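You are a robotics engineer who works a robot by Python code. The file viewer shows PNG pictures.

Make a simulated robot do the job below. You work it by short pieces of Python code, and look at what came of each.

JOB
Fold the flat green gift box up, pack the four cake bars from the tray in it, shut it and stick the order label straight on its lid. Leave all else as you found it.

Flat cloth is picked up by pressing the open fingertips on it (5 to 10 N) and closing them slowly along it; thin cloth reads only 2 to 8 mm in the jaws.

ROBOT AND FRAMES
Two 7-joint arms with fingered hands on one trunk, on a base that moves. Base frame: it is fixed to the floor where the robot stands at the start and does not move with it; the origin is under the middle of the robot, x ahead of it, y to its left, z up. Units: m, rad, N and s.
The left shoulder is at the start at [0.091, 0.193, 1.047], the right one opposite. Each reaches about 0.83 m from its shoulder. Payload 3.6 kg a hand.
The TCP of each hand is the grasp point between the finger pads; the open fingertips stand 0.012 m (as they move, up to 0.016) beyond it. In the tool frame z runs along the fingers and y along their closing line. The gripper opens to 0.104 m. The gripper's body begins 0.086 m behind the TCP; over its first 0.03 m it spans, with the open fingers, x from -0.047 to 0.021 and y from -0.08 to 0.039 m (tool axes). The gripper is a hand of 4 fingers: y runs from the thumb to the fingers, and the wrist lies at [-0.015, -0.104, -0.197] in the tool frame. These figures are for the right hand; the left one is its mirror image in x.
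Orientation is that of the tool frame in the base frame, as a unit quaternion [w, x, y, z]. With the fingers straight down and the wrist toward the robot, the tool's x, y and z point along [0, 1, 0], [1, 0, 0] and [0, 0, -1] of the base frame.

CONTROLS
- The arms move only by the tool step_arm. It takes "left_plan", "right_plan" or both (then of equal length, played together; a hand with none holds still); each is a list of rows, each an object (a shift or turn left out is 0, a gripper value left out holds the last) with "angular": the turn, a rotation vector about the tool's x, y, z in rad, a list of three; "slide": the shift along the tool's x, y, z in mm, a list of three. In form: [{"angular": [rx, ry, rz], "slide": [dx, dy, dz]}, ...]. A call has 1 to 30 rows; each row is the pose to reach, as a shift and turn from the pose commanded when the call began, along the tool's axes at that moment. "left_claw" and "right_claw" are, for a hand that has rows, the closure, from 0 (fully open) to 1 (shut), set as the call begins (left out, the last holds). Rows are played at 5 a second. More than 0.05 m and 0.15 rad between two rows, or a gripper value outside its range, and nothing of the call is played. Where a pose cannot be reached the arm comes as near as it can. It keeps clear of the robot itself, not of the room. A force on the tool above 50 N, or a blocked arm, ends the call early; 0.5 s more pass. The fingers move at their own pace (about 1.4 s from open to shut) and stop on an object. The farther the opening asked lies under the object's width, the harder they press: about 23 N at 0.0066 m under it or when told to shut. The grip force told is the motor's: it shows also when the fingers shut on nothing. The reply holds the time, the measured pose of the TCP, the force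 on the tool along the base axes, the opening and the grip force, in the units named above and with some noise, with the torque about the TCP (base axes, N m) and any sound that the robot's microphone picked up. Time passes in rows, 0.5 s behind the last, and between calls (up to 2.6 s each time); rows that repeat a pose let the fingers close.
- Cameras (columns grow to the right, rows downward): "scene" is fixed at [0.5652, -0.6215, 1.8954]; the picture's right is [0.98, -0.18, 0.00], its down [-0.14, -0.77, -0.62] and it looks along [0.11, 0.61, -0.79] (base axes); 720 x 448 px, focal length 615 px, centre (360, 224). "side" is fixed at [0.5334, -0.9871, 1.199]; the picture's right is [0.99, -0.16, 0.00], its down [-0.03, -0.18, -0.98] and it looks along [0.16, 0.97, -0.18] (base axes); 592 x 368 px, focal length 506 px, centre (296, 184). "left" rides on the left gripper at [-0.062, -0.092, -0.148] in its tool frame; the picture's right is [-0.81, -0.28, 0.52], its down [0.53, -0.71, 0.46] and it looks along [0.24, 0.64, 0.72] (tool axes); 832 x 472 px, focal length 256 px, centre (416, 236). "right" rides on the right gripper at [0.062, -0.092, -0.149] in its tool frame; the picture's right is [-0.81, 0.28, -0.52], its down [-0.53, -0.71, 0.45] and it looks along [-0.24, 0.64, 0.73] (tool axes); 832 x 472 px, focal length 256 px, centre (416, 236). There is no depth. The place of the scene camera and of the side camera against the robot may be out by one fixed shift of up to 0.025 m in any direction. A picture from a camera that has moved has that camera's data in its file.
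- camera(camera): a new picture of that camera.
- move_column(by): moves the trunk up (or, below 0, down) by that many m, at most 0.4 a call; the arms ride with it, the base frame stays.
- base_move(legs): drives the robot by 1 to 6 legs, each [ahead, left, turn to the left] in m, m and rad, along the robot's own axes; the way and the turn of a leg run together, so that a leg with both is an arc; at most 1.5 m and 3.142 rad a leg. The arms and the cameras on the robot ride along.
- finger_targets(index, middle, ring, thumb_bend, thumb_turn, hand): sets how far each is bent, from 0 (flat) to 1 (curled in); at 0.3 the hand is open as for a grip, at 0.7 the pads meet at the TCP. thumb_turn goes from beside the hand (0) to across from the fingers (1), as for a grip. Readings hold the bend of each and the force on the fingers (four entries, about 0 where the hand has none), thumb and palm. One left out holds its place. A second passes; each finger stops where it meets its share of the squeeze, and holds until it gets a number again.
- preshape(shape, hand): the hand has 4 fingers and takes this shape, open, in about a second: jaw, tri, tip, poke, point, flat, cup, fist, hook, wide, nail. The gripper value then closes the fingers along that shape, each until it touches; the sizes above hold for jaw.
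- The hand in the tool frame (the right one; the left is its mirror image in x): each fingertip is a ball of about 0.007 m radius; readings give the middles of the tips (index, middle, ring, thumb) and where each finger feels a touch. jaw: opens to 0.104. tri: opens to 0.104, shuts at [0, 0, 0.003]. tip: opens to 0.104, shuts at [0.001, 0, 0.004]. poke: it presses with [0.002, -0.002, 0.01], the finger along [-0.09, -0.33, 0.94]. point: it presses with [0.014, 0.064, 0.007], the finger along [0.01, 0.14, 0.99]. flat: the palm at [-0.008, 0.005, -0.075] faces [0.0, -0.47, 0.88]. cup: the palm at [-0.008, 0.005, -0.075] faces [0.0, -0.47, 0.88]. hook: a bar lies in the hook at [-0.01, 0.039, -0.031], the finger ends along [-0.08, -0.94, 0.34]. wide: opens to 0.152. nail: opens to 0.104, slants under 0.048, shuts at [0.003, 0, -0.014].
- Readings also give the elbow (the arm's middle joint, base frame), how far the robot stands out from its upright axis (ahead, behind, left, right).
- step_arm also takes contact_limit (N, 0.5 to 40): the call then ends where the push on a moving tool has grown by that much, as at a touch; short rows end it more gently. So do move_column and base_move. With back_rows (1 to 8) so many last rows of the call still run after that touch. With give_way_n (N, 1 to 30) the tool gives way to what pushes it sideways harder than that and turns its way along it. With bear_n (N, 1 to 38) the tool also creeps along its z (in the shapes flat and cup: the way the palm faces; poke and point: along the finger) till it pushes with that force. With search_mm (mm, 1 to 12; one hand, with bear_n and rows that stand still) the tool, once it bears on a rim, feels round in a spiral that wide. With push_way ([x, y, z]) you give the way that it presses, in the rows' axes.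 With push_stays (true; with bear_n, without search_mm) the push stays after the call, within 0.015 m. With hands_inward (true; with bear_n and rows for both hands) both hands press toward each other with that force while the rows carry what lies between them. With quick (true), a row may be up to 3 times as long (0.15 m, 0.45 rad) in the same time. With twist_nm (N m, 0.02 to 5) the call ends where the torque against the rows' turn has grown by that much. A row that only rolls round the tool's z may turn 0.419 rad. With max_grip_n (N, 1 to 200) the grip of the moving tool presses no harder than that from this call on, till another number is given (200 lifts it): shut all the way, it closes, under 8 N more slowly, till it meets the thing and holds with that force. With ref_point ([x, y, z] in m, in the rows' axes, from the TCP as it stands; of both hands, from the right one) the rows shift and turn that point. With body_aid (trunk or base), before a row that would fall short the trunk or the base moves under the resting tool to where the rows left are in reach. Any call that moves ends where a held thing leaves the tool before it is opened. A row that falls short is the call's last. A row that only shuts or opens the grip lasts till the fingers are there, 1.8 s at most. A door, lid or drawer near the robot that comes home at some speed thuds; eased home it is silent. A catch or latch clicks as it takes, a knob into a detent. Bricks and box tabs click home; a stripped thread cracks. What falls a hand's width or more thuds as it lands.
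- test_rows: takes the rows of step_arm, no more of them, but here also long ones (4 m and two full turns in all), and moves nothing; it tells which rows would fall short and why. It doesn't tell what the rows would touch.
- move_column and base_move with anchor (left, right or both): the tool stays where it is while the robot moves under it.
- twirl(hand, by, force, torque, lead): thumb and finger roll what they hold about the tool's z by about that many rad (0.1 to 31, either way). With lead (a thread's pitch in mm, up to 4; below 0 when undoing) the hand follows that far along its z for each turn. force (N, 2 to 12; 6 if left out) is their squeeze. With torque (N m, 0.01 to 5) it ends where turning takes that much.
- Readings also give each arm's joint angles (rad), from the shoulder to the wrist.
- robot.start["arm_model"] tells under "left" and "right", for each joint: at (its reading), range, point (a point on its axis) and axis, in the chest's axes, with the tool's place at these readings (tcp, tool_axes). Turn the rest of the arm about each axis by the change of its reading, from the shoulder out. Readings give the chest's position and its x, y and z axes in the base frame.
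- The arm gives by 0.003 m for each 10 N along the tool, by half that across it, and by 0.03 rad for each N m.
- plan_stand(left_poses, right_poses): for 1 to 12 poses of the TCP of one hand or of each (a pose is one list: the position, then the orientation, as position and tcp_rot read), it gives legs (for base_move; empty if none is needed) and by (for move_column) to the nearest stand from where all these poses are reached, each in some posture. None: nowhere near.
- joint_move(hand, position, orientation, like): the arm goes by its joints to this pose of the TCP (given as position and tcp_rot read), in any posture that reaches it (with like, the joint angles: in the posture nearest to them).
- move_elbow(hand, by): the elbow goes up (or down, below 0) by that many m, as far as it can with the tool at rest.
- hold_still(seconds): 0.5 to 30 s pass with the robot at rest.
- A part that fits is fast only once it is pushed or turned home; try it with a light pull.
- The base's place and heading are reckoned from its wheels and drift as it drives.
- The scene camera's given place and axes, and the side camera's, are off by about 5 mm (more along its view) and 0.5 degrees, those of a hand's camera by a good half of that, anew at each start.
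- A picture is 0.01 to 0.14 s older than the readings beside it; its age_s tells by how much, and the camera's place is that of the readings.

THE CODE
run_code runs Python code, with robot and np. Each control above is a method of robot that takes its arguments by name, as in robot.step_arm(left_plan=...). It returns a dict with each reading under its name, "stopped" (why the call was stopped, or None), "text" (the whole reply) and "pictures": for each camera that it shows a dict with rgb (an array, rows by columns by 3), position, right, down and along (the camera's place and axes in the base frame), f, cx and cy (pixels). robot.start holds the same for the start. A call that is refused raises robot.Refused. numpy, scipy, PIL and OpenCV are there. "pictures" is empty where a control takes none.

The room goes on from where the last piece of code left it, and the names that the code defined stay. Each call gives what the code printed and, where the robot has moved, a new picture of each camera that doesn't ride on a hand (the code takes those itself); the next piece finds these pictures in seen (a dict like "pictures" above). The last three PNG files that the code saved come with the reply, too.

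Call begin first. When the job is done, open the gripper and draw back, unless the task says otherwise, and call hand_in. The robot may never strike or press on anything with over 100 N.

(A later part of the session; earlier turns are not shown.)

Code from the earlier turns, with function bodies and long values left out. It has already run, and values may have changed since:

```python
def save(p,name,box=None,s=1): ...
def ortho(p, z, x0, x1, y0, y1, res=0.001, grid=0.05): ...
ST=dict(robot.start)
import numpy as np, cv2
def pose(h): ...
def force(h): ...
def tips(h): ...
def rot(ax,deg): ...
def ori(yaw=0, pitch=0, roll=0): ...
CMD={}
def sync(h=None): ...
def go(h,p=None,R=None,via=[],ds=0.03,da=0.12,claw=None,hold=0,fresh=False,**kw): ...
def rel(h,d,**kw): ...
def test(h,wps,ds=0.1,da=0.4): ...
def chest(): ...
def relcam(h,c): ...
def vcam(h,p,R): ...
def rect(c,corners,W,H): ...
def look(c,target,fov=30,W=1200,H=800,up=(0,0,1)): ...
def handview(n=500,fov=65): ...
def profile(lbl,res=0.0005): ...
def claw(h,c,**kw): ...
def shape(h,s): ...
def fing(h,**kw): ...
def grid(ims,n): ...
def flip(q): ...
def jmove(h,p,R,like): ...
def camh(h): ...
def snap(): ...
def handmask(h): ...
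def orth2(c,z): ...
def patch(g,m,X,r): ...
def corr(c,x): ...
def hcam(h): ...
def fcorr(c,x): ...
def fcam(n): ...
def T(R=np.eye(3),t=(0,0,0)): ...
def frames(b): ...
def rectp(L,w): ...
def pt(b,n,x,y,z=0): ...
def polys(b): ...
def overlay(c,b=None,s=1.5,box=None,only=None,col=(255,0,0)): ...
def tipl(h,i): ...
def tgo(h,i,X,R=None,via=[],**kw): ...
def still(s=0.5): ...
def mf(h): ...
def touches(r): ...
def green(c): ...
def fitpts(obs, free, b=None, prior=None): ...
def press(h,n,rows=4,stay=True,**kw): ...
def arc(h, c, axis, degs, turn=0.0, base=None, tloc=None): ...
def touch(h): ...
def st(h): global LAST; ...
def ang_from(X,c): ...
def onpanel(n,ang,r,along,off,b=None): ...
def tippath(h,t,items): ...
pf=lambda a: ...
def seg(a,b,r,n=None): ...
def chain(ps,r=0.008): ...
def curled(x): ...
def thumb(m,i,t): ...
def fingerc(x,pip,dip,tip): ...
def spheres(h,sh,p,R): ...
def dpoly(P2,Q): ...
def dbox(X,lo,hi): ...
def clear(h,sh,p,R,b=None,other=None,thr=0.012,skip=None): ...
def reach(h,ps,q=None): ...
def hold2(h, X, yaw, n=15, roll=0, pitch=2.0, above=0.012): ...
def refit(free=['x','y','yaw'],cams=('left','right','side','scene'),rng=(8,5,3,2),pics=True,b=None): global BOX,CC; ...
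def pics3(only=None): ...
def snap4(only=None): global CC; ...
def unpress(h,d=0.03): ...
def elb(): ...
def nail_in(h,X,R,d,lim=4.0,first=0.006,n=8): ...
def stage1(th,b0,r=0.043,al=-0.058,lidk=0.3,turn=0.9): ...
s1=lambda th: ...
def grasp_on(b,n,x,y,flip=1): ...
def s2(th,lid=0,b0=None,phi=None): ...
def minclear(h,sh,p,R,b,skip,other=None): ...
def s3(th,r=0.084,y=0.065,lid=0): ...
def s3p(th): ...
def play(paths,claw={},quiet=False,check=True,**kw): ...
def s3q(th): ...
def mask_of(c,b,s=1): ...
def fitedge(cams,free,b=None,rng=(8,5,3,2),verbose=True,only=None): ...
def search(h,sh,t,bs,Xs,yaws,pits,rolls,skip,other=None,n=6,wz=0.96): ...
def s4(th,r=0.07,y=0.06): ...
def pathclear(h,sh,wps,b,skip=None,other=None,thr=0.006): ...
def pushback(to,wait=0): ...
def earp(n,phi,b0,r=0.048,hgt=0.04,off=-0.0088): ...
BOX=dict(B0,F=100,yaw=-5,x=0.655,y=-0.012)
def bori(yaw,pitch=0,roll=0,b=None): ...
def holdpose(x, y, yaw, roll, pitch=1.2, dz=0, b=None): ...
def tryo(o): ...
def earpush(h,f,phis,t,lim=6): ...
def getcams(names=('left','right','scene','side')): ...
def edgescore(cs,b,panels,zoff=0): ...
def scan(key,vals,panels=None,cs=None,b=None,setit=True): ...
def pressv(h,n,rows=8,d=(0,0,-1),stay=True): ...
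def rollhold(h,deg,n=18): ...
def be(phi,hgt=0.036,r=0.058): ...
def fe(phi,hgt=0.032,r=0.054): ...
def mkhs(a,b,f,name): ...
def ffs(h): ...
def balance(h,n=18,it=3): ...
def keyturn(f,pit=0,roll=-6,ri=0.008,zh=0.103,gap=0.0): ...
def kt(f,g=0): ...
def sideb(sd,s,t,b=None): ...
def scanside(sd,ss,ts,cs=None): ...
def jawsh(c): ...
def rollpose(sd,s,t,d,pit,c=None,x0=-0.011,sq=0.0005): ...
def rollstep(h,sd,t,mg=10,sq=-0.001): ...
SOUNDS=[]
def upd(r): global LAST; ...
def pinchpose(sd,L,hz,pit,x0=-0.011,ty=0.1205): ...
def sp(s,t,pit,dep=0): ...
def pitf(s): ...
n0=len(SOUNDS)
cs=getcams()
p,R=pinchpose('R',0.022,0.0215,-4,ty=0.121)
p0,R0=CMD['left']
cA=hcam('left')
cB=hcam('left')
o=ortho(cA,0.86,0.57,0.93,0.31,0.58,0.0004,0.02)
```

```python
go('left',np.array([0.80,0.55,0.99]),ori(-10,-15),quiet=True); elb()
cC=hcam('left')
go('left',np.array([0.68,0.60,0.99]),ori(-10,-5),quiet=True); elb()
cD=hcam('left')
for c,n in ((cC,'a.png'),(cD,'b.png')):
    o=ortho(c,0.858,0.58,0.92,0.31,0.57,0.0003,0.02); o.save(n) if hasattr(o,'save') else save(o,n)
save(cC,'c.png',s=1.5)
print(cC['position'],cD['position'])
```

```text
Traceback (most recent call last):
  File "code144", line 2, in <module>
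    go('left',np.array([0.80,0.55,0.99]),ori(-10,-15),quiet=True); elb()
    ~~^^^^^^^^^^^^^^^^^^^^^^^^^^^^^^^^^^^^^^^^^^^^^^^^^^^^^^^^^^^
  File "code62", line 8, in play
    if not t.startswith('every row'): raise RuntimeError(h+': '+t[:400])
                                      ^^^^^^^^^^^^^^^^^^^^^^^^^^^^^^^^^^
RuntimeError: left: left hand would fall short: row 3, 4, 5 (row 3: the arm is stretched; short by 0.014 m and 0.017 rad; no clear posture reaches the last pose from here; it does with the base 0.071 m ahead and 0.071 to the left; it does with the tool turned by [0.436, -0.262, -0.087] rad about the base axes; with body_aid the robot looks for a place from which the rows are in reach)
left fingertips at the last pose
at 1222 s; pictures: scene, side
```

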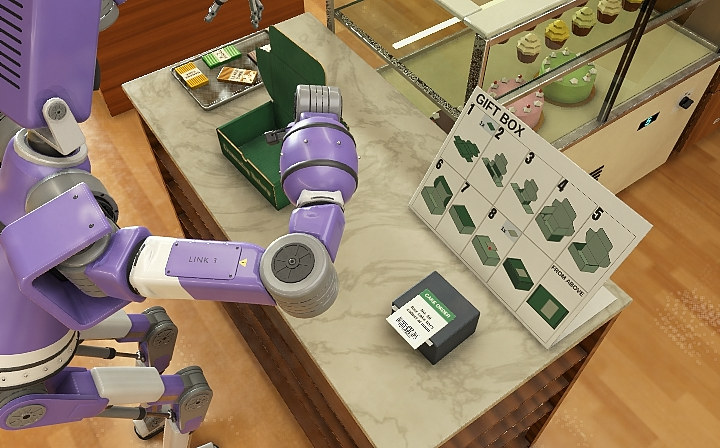

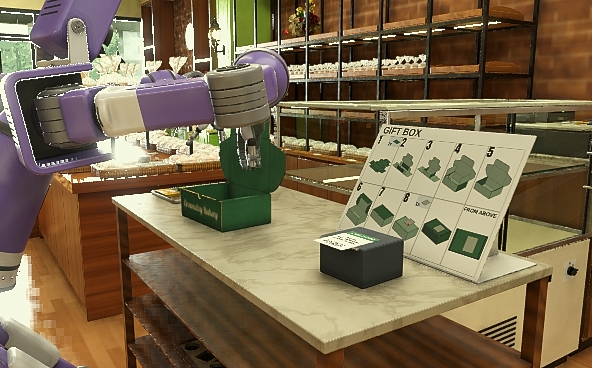

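```python
go('right',np.array([0.58,-0.30,1.03]),ori(45,0),quiet=True)
go('left',np.array([0.68,0.38,1.02]),ori(-15,-10),quiet=True)
r=upd(robot.base_move(legs=[[0,0.17,0]])); print(r['stopped']); sync(); print(chest()[0],pose('left')[0],pose('right')[0]); elb()
go('left',np.array([0.80,0.56,0.98]),ori(-10,-12),quiet=True); elb()
cC=hcam('left')
go('left',np.array([0.68,0.61,0.98]),ori(-10,-5),quiet=True); elb()
cD=hcam('left')
for c,n in ((cC,'a.png'),(cD,'b.png')):
    o=ortho(c,0.858,0.58,0.92,0.31,0.57,0.0003,0.02); o.save(n) if hasattr(o,'save') else save(o,n)
save(cC,'c.png',s=1.5)
print(cC['position'],cD['position'])
```

```text
None
[0.2187 0.1675 1.1574] [0.6807 0.5472 1.019 ] [ 0.5804 -0.1339  1.0322]
elbows [0.348 0.652 1.152] [ 0.268 -0.337  1.154]
elbows [0.455 0.584 1.144] [ 0.268 -0.337  1.154]
elbows [0.308 0.666 1.147] [ 0.264 -0.334  1.157]
[0.7353 0.5072 1.1391] [0.5948 0.5601 1.1317]
at 1230 s; pictures: scene, side, a.png, b.png, c.png
```

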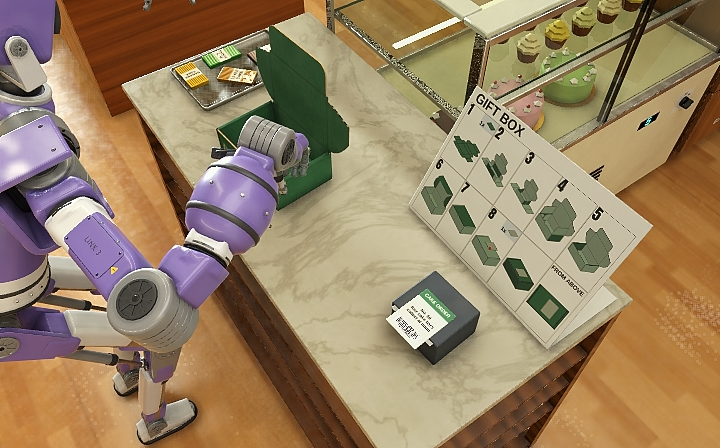

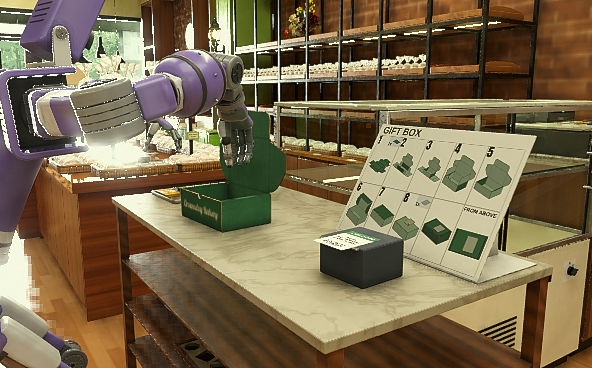

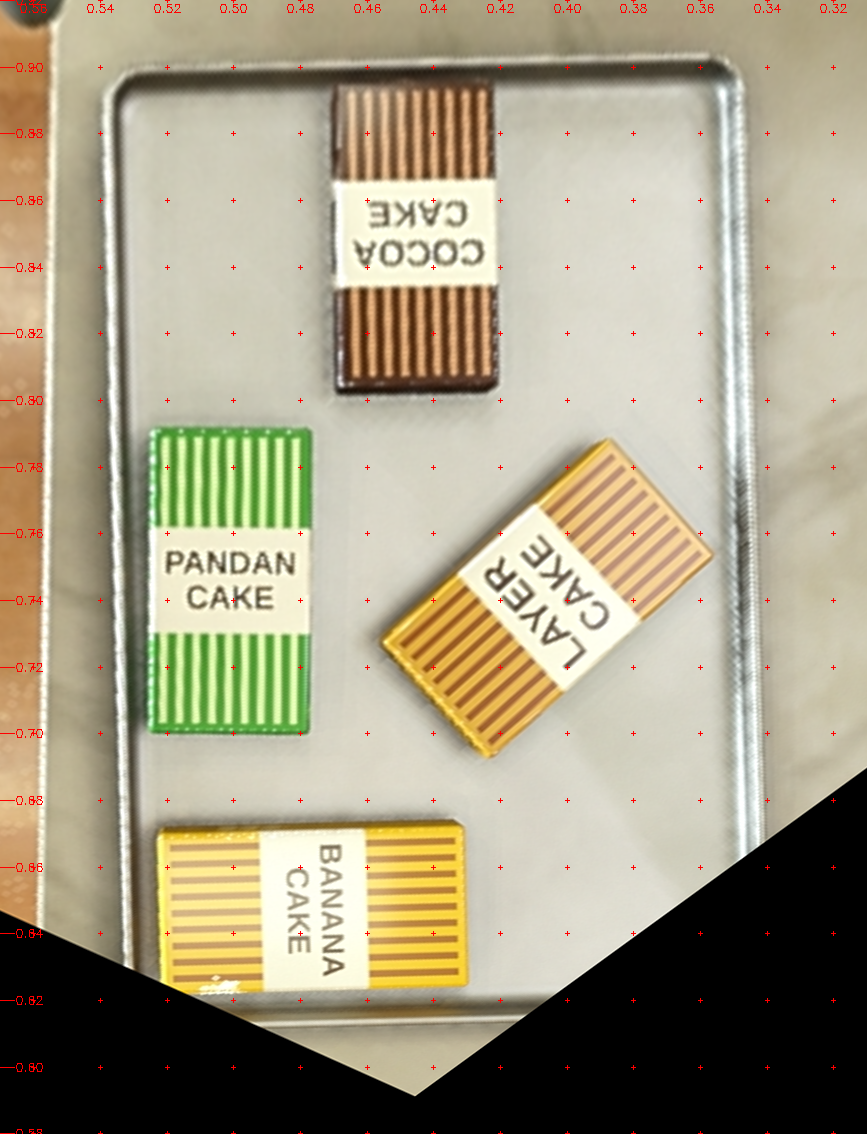

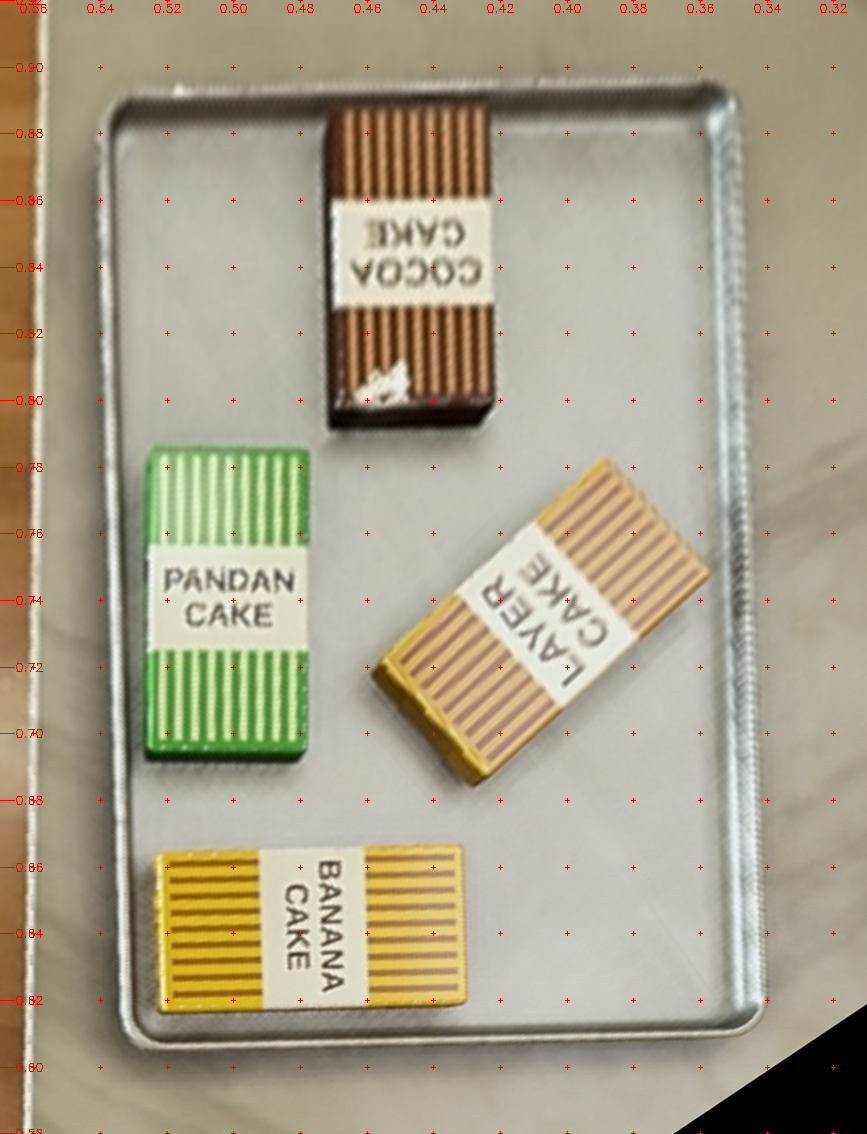

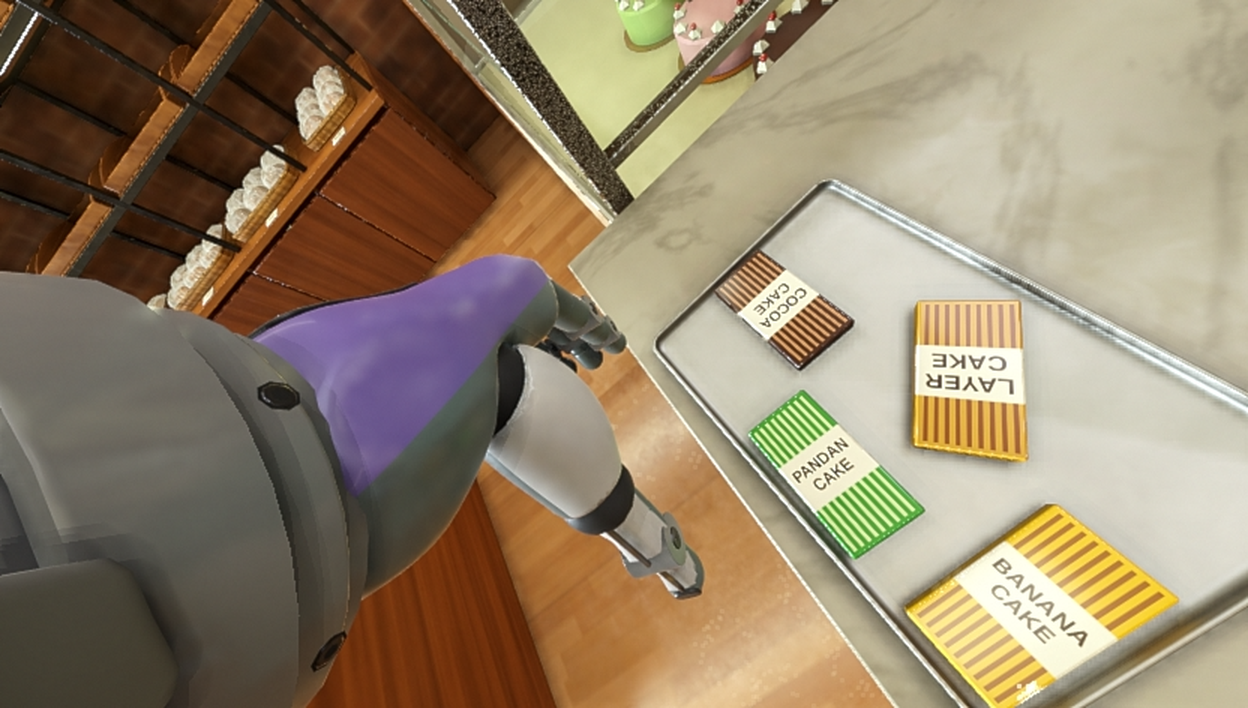

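```python
BARS={'layer':(0.738,0.404,42.1),'pandan':(0.7445,0.501,0.0),'cocoa':(0.848,0.4455,-90.0),'banana':(0.6445,0.476,1.0)}
x,y,yw=BARS['layer']
print(test('left',[(np.array([x,y,0.93]),ori(yw)),(np.array([x,y,0.856]),ori(yw))]))
for yl in (-0.037,0.037):
    for z in (0.017,0.029):
        P=pt(BOX,'bot',0.004,yl,z); R=bori(-90,0,4)
        print(yl,z,clear('left',jawsh(0.42),P,R,BOX,thr=0.02),reach('left',[(P,R)]))
for roll in (0,15,25):
    print('cocoa',roll,reach('left',[(np.array([0.848,0.4455,0.857]),ori(-90,0,roll))]))
print(ST['left_joint angles'])
```

```text
every row is in reach
left fingertips at the last pose, as now bent (base frame): [[0.511, 0.77, 0.854], [0.496, 0.778, 0.853], [0.482, 0.785, 0.857], [0.46, 0.665, 0.854]]
-0.037 0.017 {'bot': (4, [-6, 36, 4]), 'lid': (19, [15, -104, -197]), 'tuck': (19, [15, -104, -197]), 'eBR': (16, [11, 47, -37]), 'sR': (17, [11, 47, -37]), 'rR': (18, [11, 43, -48]), 'iR': (11, [11, 47, -37]), 'table': (7, [-6, 36, 4])} (np.float64(0.0), array([ 1.78,  0.25, -1.45,  1.47,  1.42, -0.95, -0.36]))
-0.037 0.029 {'bot': (16, [-6, 36, 4]), 'lid': (19, [15, -104, -197]), 'tuck': (19, [15, -104, -197]), 'eBR': (17, [11, 47, -37]), 'sR': (17, [11, 47, -37]), 'rR': (14, [11, 45, -42]), 'iR': (11, [11, 47, -37]), 'table': (19, [-6, 36, 4])} (np.float64(0.0), array([ 1.8 ,  0.25, -1.44,  1.48,  1.43, -0.97, -0.35]))
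0.037 0.017 {'bot': (4, [-6, 36, 4]), 'eFL': (20, [0, -37, -50]), 'rL': (16, [0, -36, -56]), 'iL': (14, [0, -37, -50]), 'table': (7, [-6, 36, 4])} (np.float64(0.0), array([ 1.77,  0.47, -1.43,  1.64,  1.47, -0.95, -0.42]))
0.037 0.029 {'bot': (16, [-6, 36, 4]), 'rL': (14, [0, -37, -50]), 'iL': (14, [0, -37, -50]), 'table': (19, [-6, 36, 4])} (np.float64(0.0), array([ 1.79,  0.47, -1.42,  1.66,  1.48, -0.97, -0.41]))
cocoa 0 (np.float64(0.0412), array([ 1.9 ,  0.38, -1.18,  0.19,  1.84, -1.46, -1.82]))
cocoa 15 (np.float64(0.0078), array([ 1.88,  0.41, -1.16,  0.2 ,  1.91, -1.38, -1.99]))
cocoa 25 (np.float64(0.0001), array([ 1.75,  0.64, -1.14,  0.69,  1.94, -1.17, -1.89]))
[1.913, 1.429, -1.255, 1.621, 1.536, -1.157, 0.019]
at 1230 s; pictures: scene, side
```

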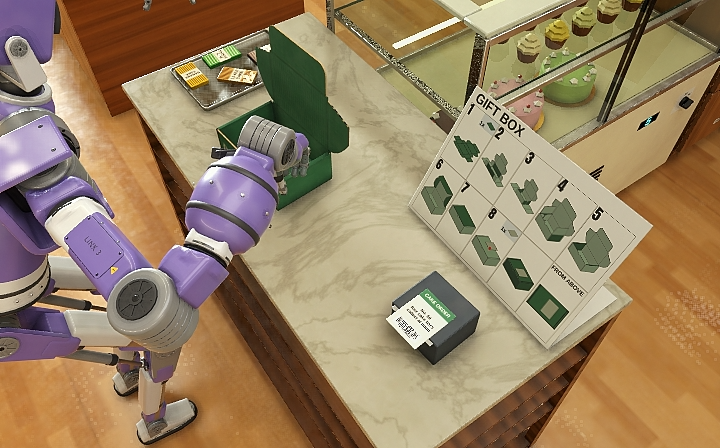

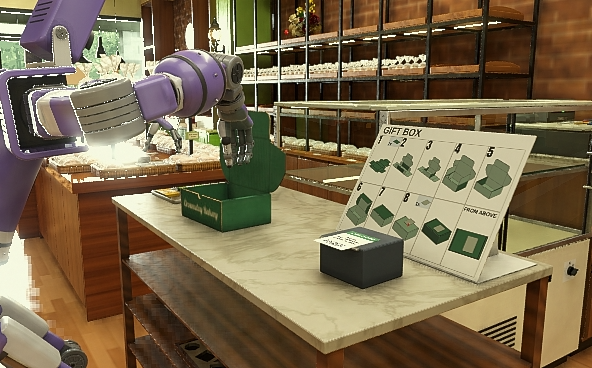

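```python
def down_touch(h,dz,lim=2.0):
    p,R=CMD[h]
    go(h,p+[0,0,-dz],R,ds=0.002,quiet=True,contact_limit=lim)
    s=LAST['stopped']; sync(); return s
def over(x,y,yw,roll=0,pit=0,xo=0.003):
    R=ori(yw,pit,roll); P=np.array([x,y,0.8565])-xo*ori(yw)[:,0]
    return P,R
P,R=over(*BARS['layer'])
go('left',P+[0,0,0.06],R,claw=0.3,quiet=True); elb()
go('left',P+[0,0,0.012],R,quiet=True,hold=1)
c=hcam('left'); save(look(c,P,50),'a.png')
o=ortho(c,0.854,0.66,0.82,0.33,0.48,0.0002,0.02); o.save('b.png') if hasattr(o,'save') else save(o,'b.png')
print(tips('left'))
```

```text
elbows [0.468 0.569 1.106] [ 0.266 -0.335  1.156]
[[0.7759 0.4256 0.8638]
 [0.7648 0.4373 0.8629]
 [0.7545 0.4503 0.8671]
 [0.7077 0.3712 0.8651]]
at 1233 s; pictures: scene, side, a.png, b.png
```

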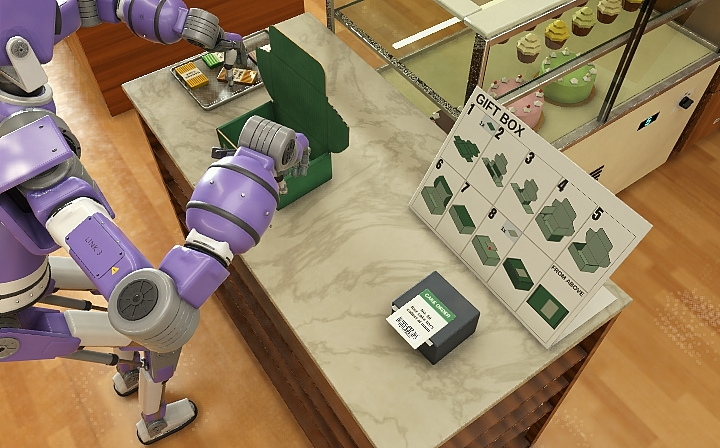

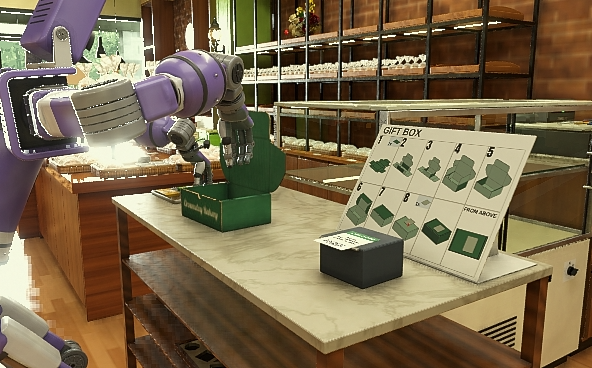

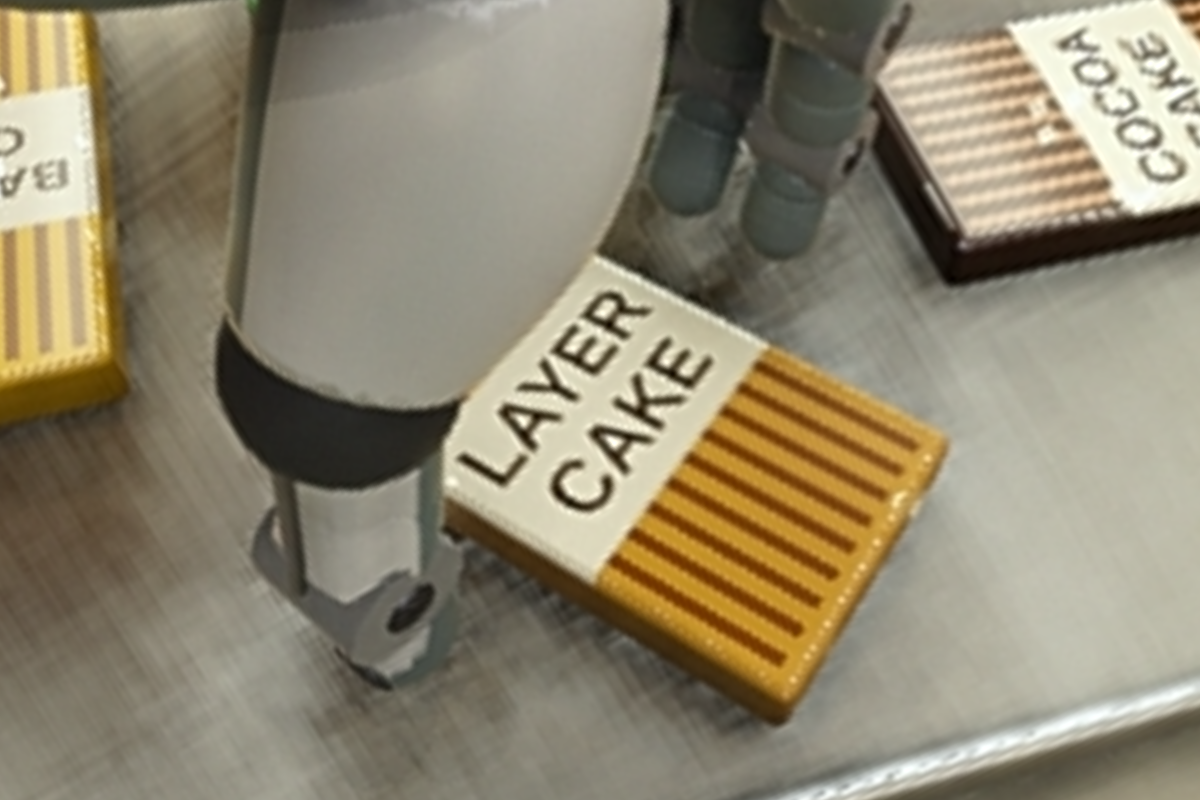

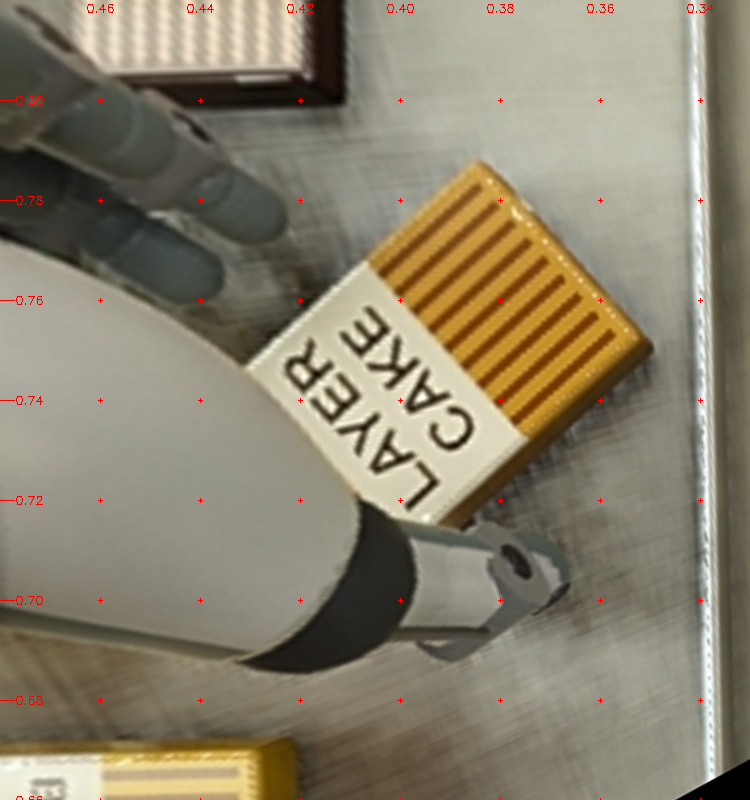

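```python
claw('left',0.42)
s=down_touch('left',0.018); print(s); st('left')
zf=pose('left')[0][2]; print(zf)
rel('left',[0,0,0.0012],quiet=True)
claw('left',1.0,max_grip_n=4); still(0.5); st('left'); print(ST['left_opening'],ST['left_gripper_force'])
zg=pose('left')[0][2]
rel('left',[0,0,0.03],ds=0.008,quiet=True); still(1); st('left'); print(ST['left_opening'],mf('left'))
c=hcam('left'); save(look(c,pose('left')[0],50),'a.png')
```

```text
STOPPED: stopped in row 9 (left hand): the force on the tool changed by as much as was asked; the commanded pose now lies on the row's line, as far along as the tool got
  > left joints allow a turn about the tool's z of: [2.967, -1.92]
  > stopped in row 9 (left hand): the force on the tool changed by as much as was asked; the commanded pose now lies on the row's line, as far along as the tool got
left p [0.7394 0.4014 0.8561] z [ 0. -0. -1.] y [0.74 0.67 0.  ] F [-0.  -0.3 -0.3] open 0.0605 ff [0.2, 0.2, 0.1, 0.0, 0.0, 0.0]
stopped in row 9 (left hand): the force on the tool changed by as much as was asked; the commanded pose now lies on the row's line, as far along as the tool got
left F [ 0.46 -0.82  0.42] idx [0.7709 0.4219 0.8517] thb [0.7116 0.3763 0.8533] ff [0.3, 0.2, 0.0, 0.0, 0.1, 0.1] left_touch: [[-0.0098, 0.0407, 0.0114], -, -, -] []
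0.8560999999999999
left F [ 0.14 -0.06  0.44] idx [0.7648 0.4152 0.8532] thb [0.7155 0.3782 0.8541] ff [2.0, 1.0, 0.7, 0.0, 3.7, 0.0] left_touch: [[-0.0061, 0.0241, 0.0041], [0.0104, 0.0243, 0.0043], [0.0264, 0.0231, 0.0008], [0.0001, -0.0259, 0.0022]] []
0.0458 3.9
left F [ 0.26  0.25 -0.36] idx [0.7647 0.416  0.882 ] thb [0.7154 0.379  0.8829] ff [2.2, 0.9, 0.8, 0.0, 3.9, 0.0] left_touch: [[-0.0052, 0.024, 0.0033], [0.0113, 0.0241, 0.0041], [0.026, 0.0234, 0.0007], [-0.0003, -0.0253, 0.0029]] []
0.0454 [ 0.2599  0.2549 -0.36  ]
at 1242 s; pictures: scene, side, a.png
```

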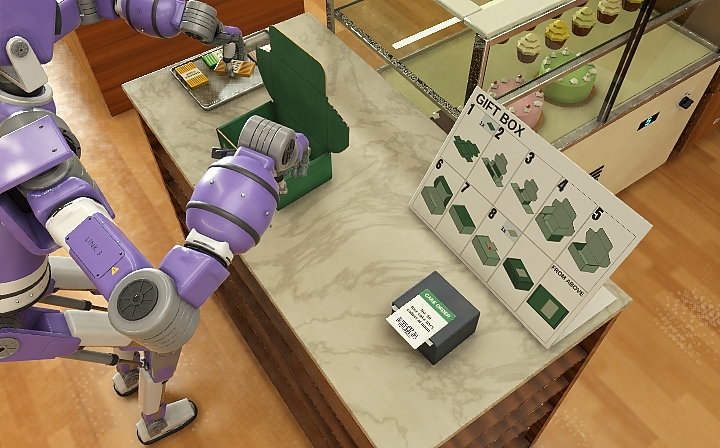

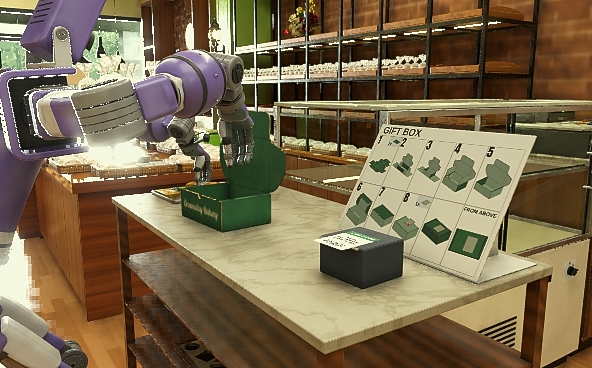

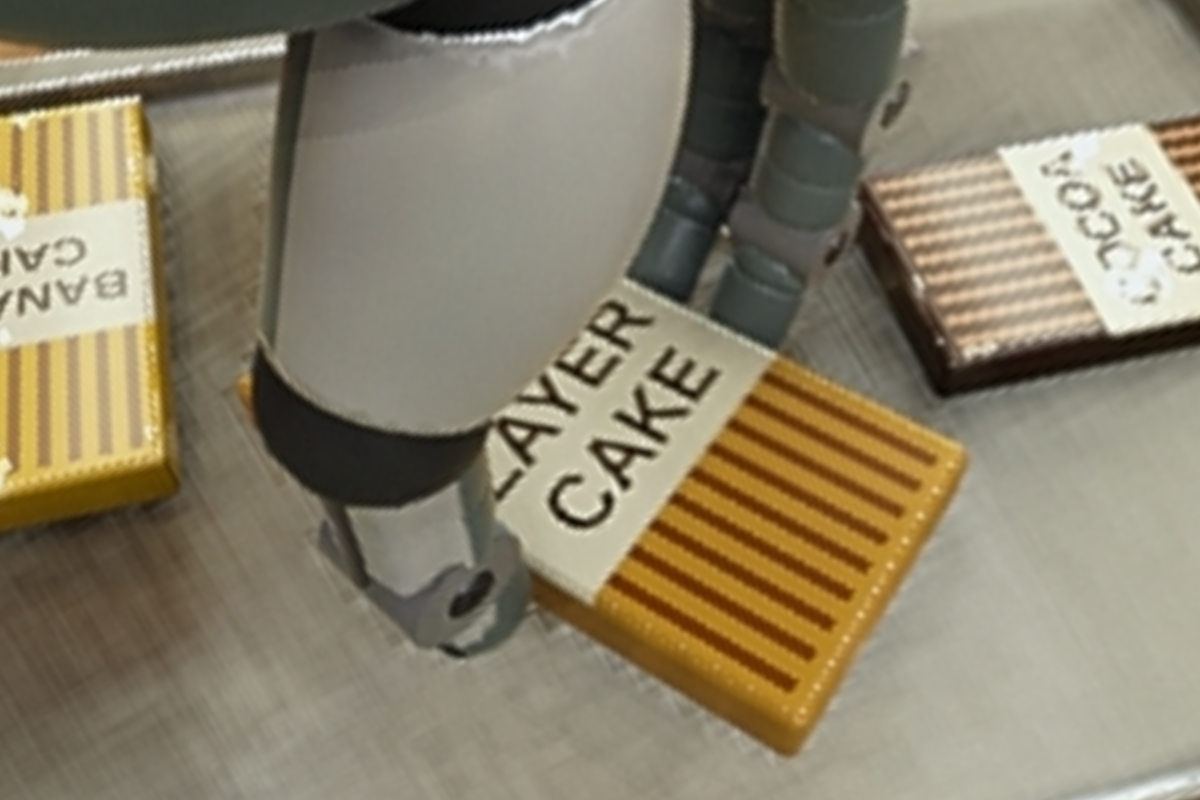

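```python
def carry_in(yl,zb,dzg,xl=-0.002,R=None,c_open=0.44,shp=0.55):
    R=bori(-90) if R is None else R
    P=pt(BOX,'bot',xl,yl); P[2]=zb+dzg
    p0,R0=CMD['left']
    wps=[(np.array([p0[0],p0[1],0.95]),R0),(np.array([0.66,0.36,0.97]),R),(np.array([P[0]-0.015,0.24,0.97]),R),(np.array([P[0]-0.008,P[1],0.965]),R),(P+[0,0,0.03],R),(P+[0,0,0.006],R)]
    print(pathclear('left',jawsh(shp),wps,BOX,other=('right','jaw1')+tuple(pose('right')),thr=0.008))
    go('left',wps[-1][0],R,via=wps[:-1],ds=0.022,da=0.1,quiet=True,hold=1); st('left'); print(ST['left_opening'])
    return P
P=carry_in(-0.037,0.843,0.0128)
c=hcam('right'); save(look(c,P,40),'a.png'); c=hcam('left'); save(look(c,P,70),'b.png')
```

```text
{}
left F [ 0.3   0.06 -0.44] idx [0.6571 0.0109 0.8553] thb [0.6585 0.0724 0.8554] ff [2.0, 1.1, 0.6, 0.1, 3.7, 0.1] left_touch: [[-0.0062, 0.0244, 0.0042], [0.0113, 0.0235, 0.0045], [0.0258, 0.023, 0.0005], [-0.0001, -0.0253, 0.0042]] []
0.0452
at 1253 s; pictures: scene, side, a.png, b.png
```

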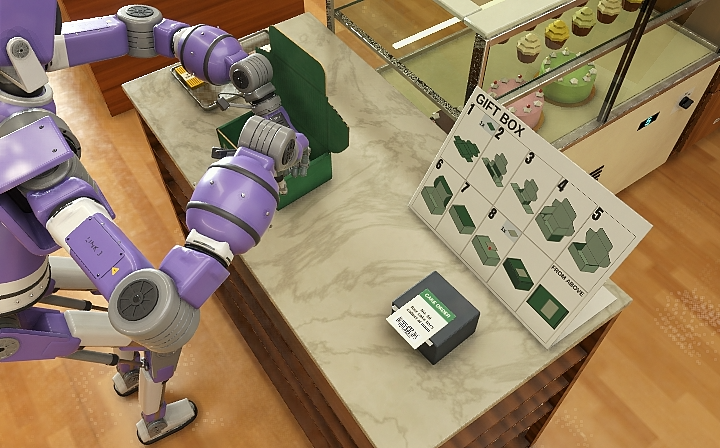

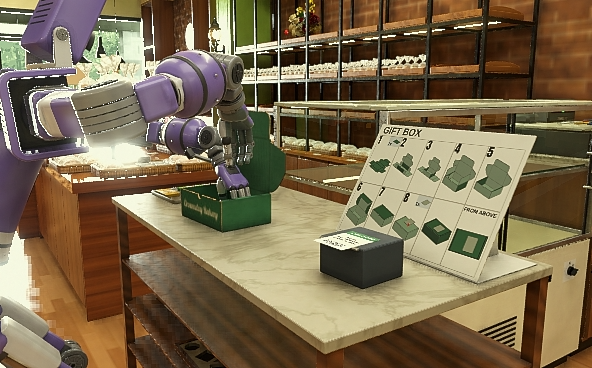

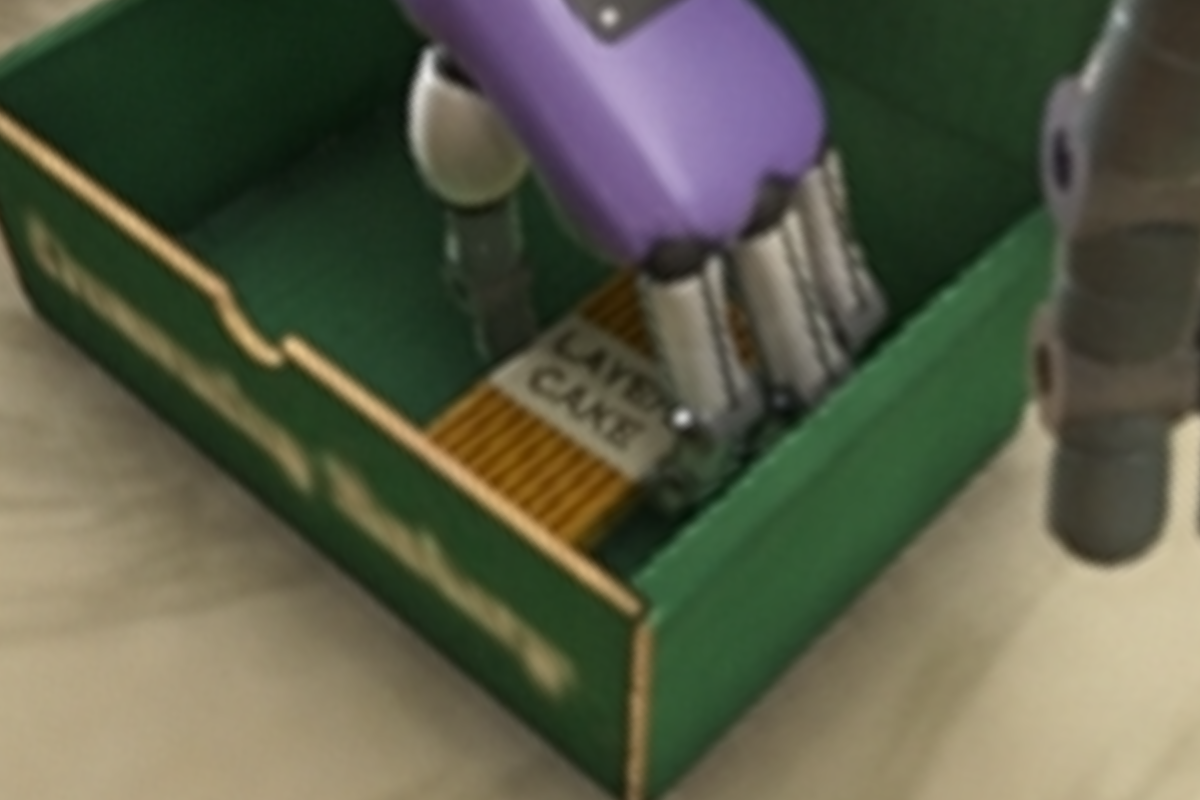

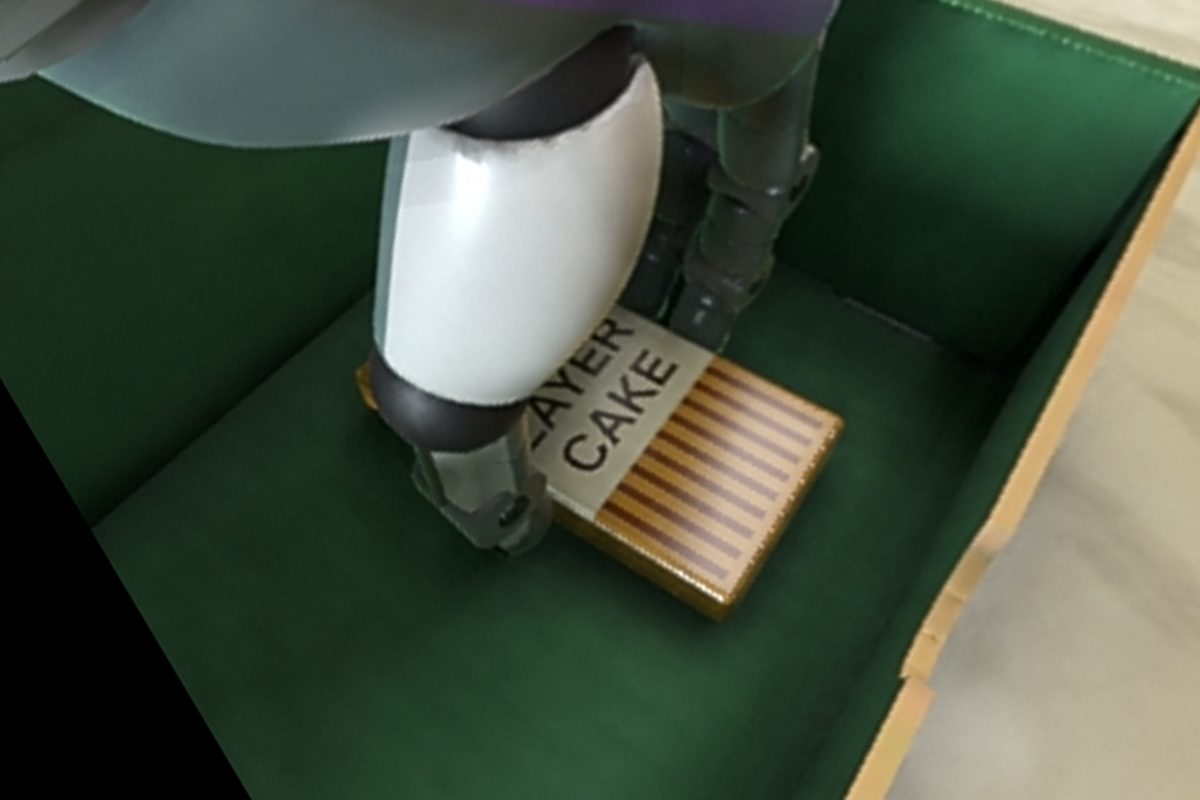

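```python
def quiet_touch(h,dz,lim=1.5):
    import io,contextlib
    with contextlib.redirect_stdout(io.StringIO()):
        s=down_touch(h,dz,lim)
    print('touch' if s else 'no touch',pose(h)[0],force(h)); return s
def place_leave(dz=0.008,c_open=0.45):
    quiet_touch('left',dz)
    claw('left',c_open); st('left')
    p0,R0=CMD['left']
    go('left',np.array([0.65,0.36,0.97]),ori(-45),via=[(p0+[0,0,0.025],R0),(np.array([p0[0]-0.008,p0[1],0.965]),R0),(np.array([p0[0]-0.015,0.24,0.97]),R0)],ds=0.025,quiet=True)
place_leave()
P,R=over(*BARS['pandan'],xo=0.003)
go('left',P+[0,0,0.05],R,claw=0.0,quiet=True); elb()
go('left',P+[0,0,0.016],R,quiet=True,hold=1)
c=hcam('left'); save(look(c,P,70),'a.png')
o=ortho(c,0.856,0.65,0.84,0.42,0.56,0.0002,0.02); o.save('b.png') if hasattr(o,'save') else save(o,'b.png')
print(tips('left'))
c=hcam('right'); save(look(c,pt(BOX,'bot',0,0),45),'c.png')
```

```text
touch [0.6614 0.041  0.8563] [-0.0342 -0.3144  1.3   ]
left F [-0.08  0.32 -0.92] idx [0.6577 0.004  0.8524] thb [0.6591 0.0782 0.853 ] ff [0.0, 0.1, 0.1, 0.0, 0.0, 0.0] None []
elbows [0.382 0.634 1.116] [ 0.263 -0.341  1.155]
[[0.8038 0.4893 0.8704]
 [0.8046 0.5066 0.8694]
 [0.8065 0.5234 0.8717]
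 [0.6866 0.4957 0.8715]]
at 1263 s; pictures: scene, side, a.png, b.png, c.png
```

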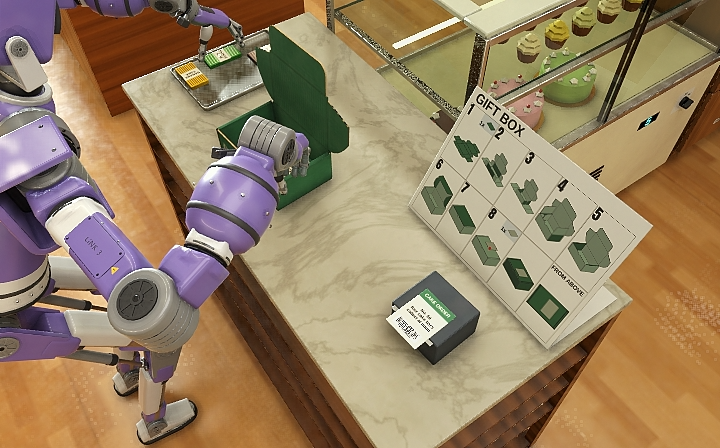

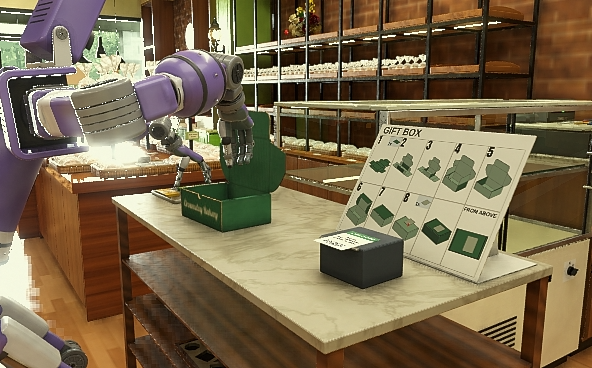

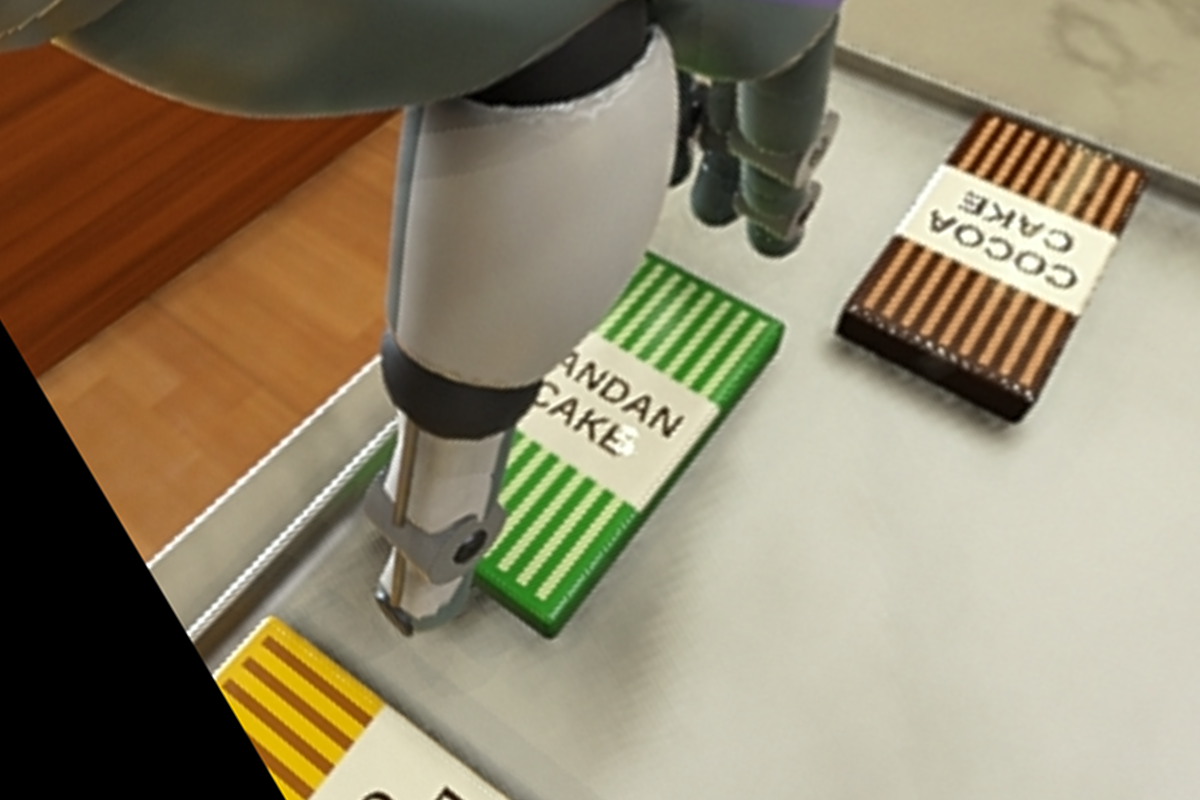

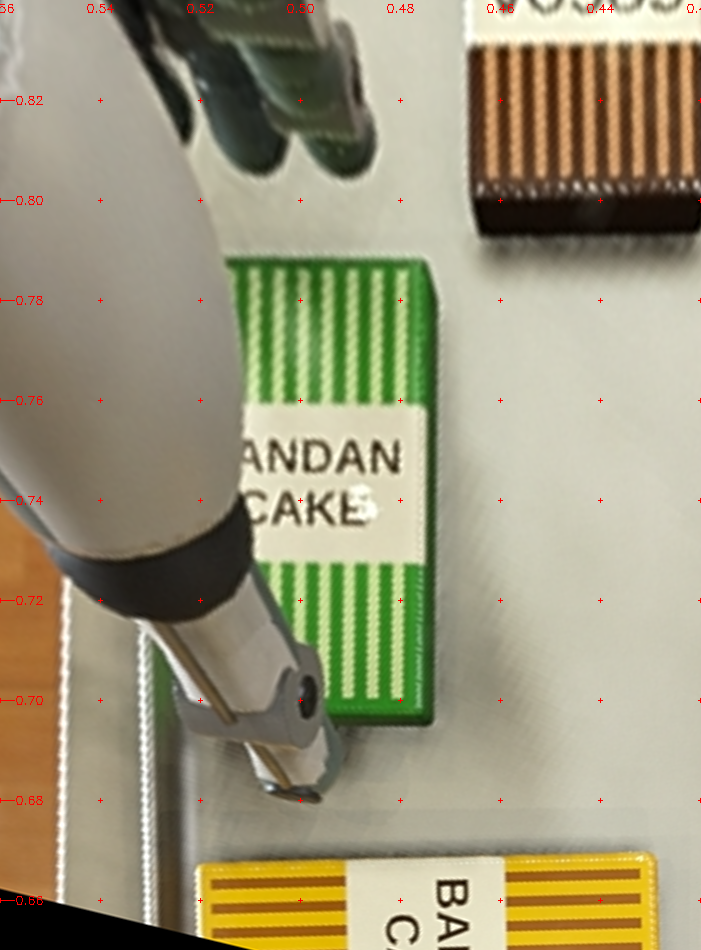

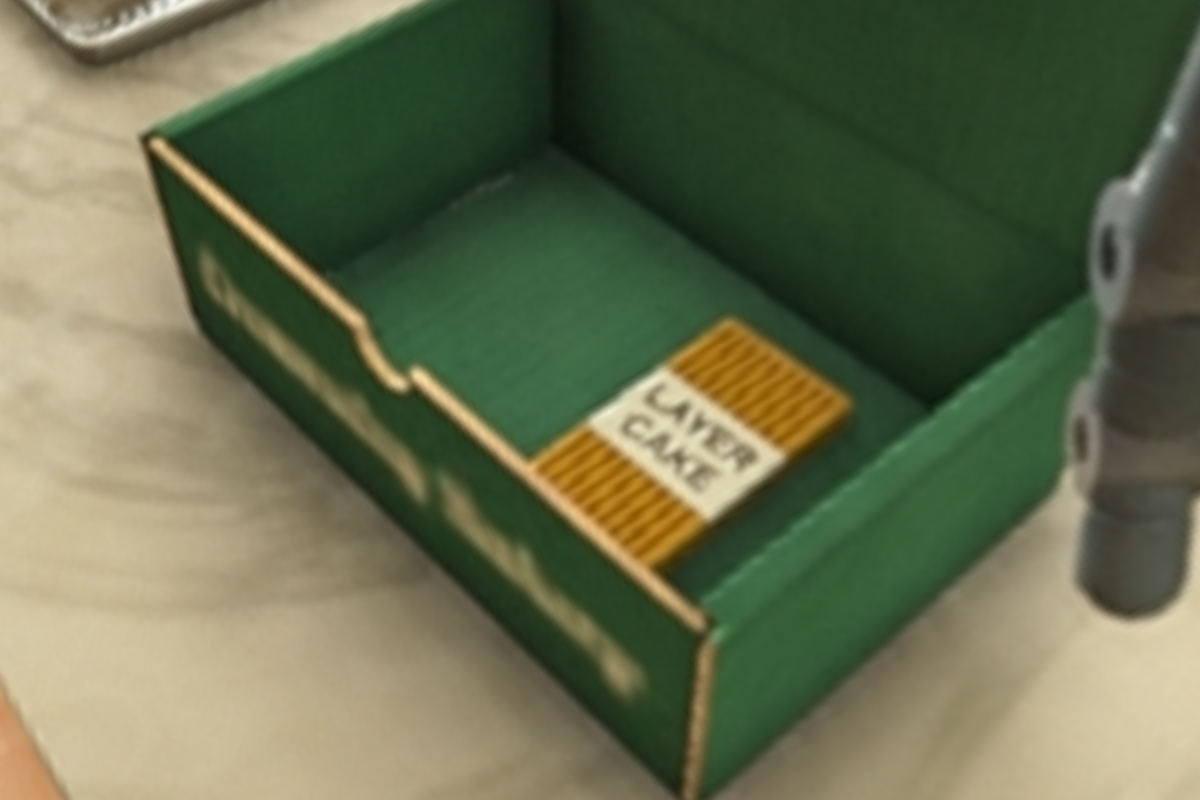

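```python
R=ori(0); P=np.array([0.7428,0.4945,0.8585])
go('left',P+[0,0,0.008],R,quiet=True)
go('left',P,R,ds=0.003,quiet=True,contact_limit=2,hold=1); st('left')
claw('left',1.0,max_grip_n=4); still(0.5); st('left'); print(ST['left_opening'],ST['left_gripper_force'])
if 0.085<ST['left_opening']<0.097:
    sync(); p0,R0=CMD['left']
    R1=ori(35); P1=np.array([0.725,0.43,p0[2]])
    go('left',P1+[0,0,0.004],R1,via=[(p0+[0,-0.002,0.02],R0),(P1+[0,0,0.02],R1)],ds=0.012,da=0.08,quiet=True,hold=1); st('left')
    quiet_touch('left',0.007)
    claw('left',0.0)
    rel('left',[0,0,0.04],quiet=True)
    ctr=P1+0.0045*R1[:,0]
    P,R=over(ctr[0],ctr[1],-55)
    go('left',P+[0,0,0.04],R,claw=0.3,quiet=True)
    go('left',P+[0,0,0.016],R,quiet=True,hold=1)
    c=hcam('left'); o=ortho(c,0.856,0.64,0.82,0.35,0.52,0.0002,0.02); o.save('b.png') if hasattr(o,'save') else save(o,'b.png')
    print(ctr,tips('left'))
```

```text
left F [-0.31  0.2   0.17] idx [0.8014 0.4871 0.8536] thb [0.6841 0.4935 0.8547] ff [0.0, 0.1, 0.0, 0.0, 0.0, 0.1] None []
left F [-0.18 -0.23  0.87] idx [0.7976 0.4872 0.8533] thb [0.6909 0.4926 0.8544] ff [1.4, 2.0, 1.0, 0.0, 4.3, 0.0] left_touch: [[-0.0065, 0.048, 0.0021], [0.0108, 0.0479, 0.0041], [0.0265, 0.0477, 0.0026], [-0.0002, -0.0465, 0.0029]] []
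0.0928 3.9
left F [-0.41  0.41  3.63] idx [0.7717 0.4586 0.8604] thb [0.6826 0.4029 0.8611] ff [2.1, 1.8, 0.2, 0.1, 3.3, 0.0] left_touch: [[-0.0063, 0.0496, 0.008], [0.011, 0.0493, 0.007], -, [0.0009, -0.0458, 0.0019]] []
touch [0.7251 0.4326 0.8656] [-0.0909  0.0417  2.    ]
[0.7224 0.4337 0.858 ] [[0.7391 0.3912 0.8657]
 [0.7525 0.4007 0.8644]
 [0.7662 0.4091 0.869 ]
 [0.6933 0.4669 0.8654]]
at 1282 s; pictures: scene, side, b.png
```

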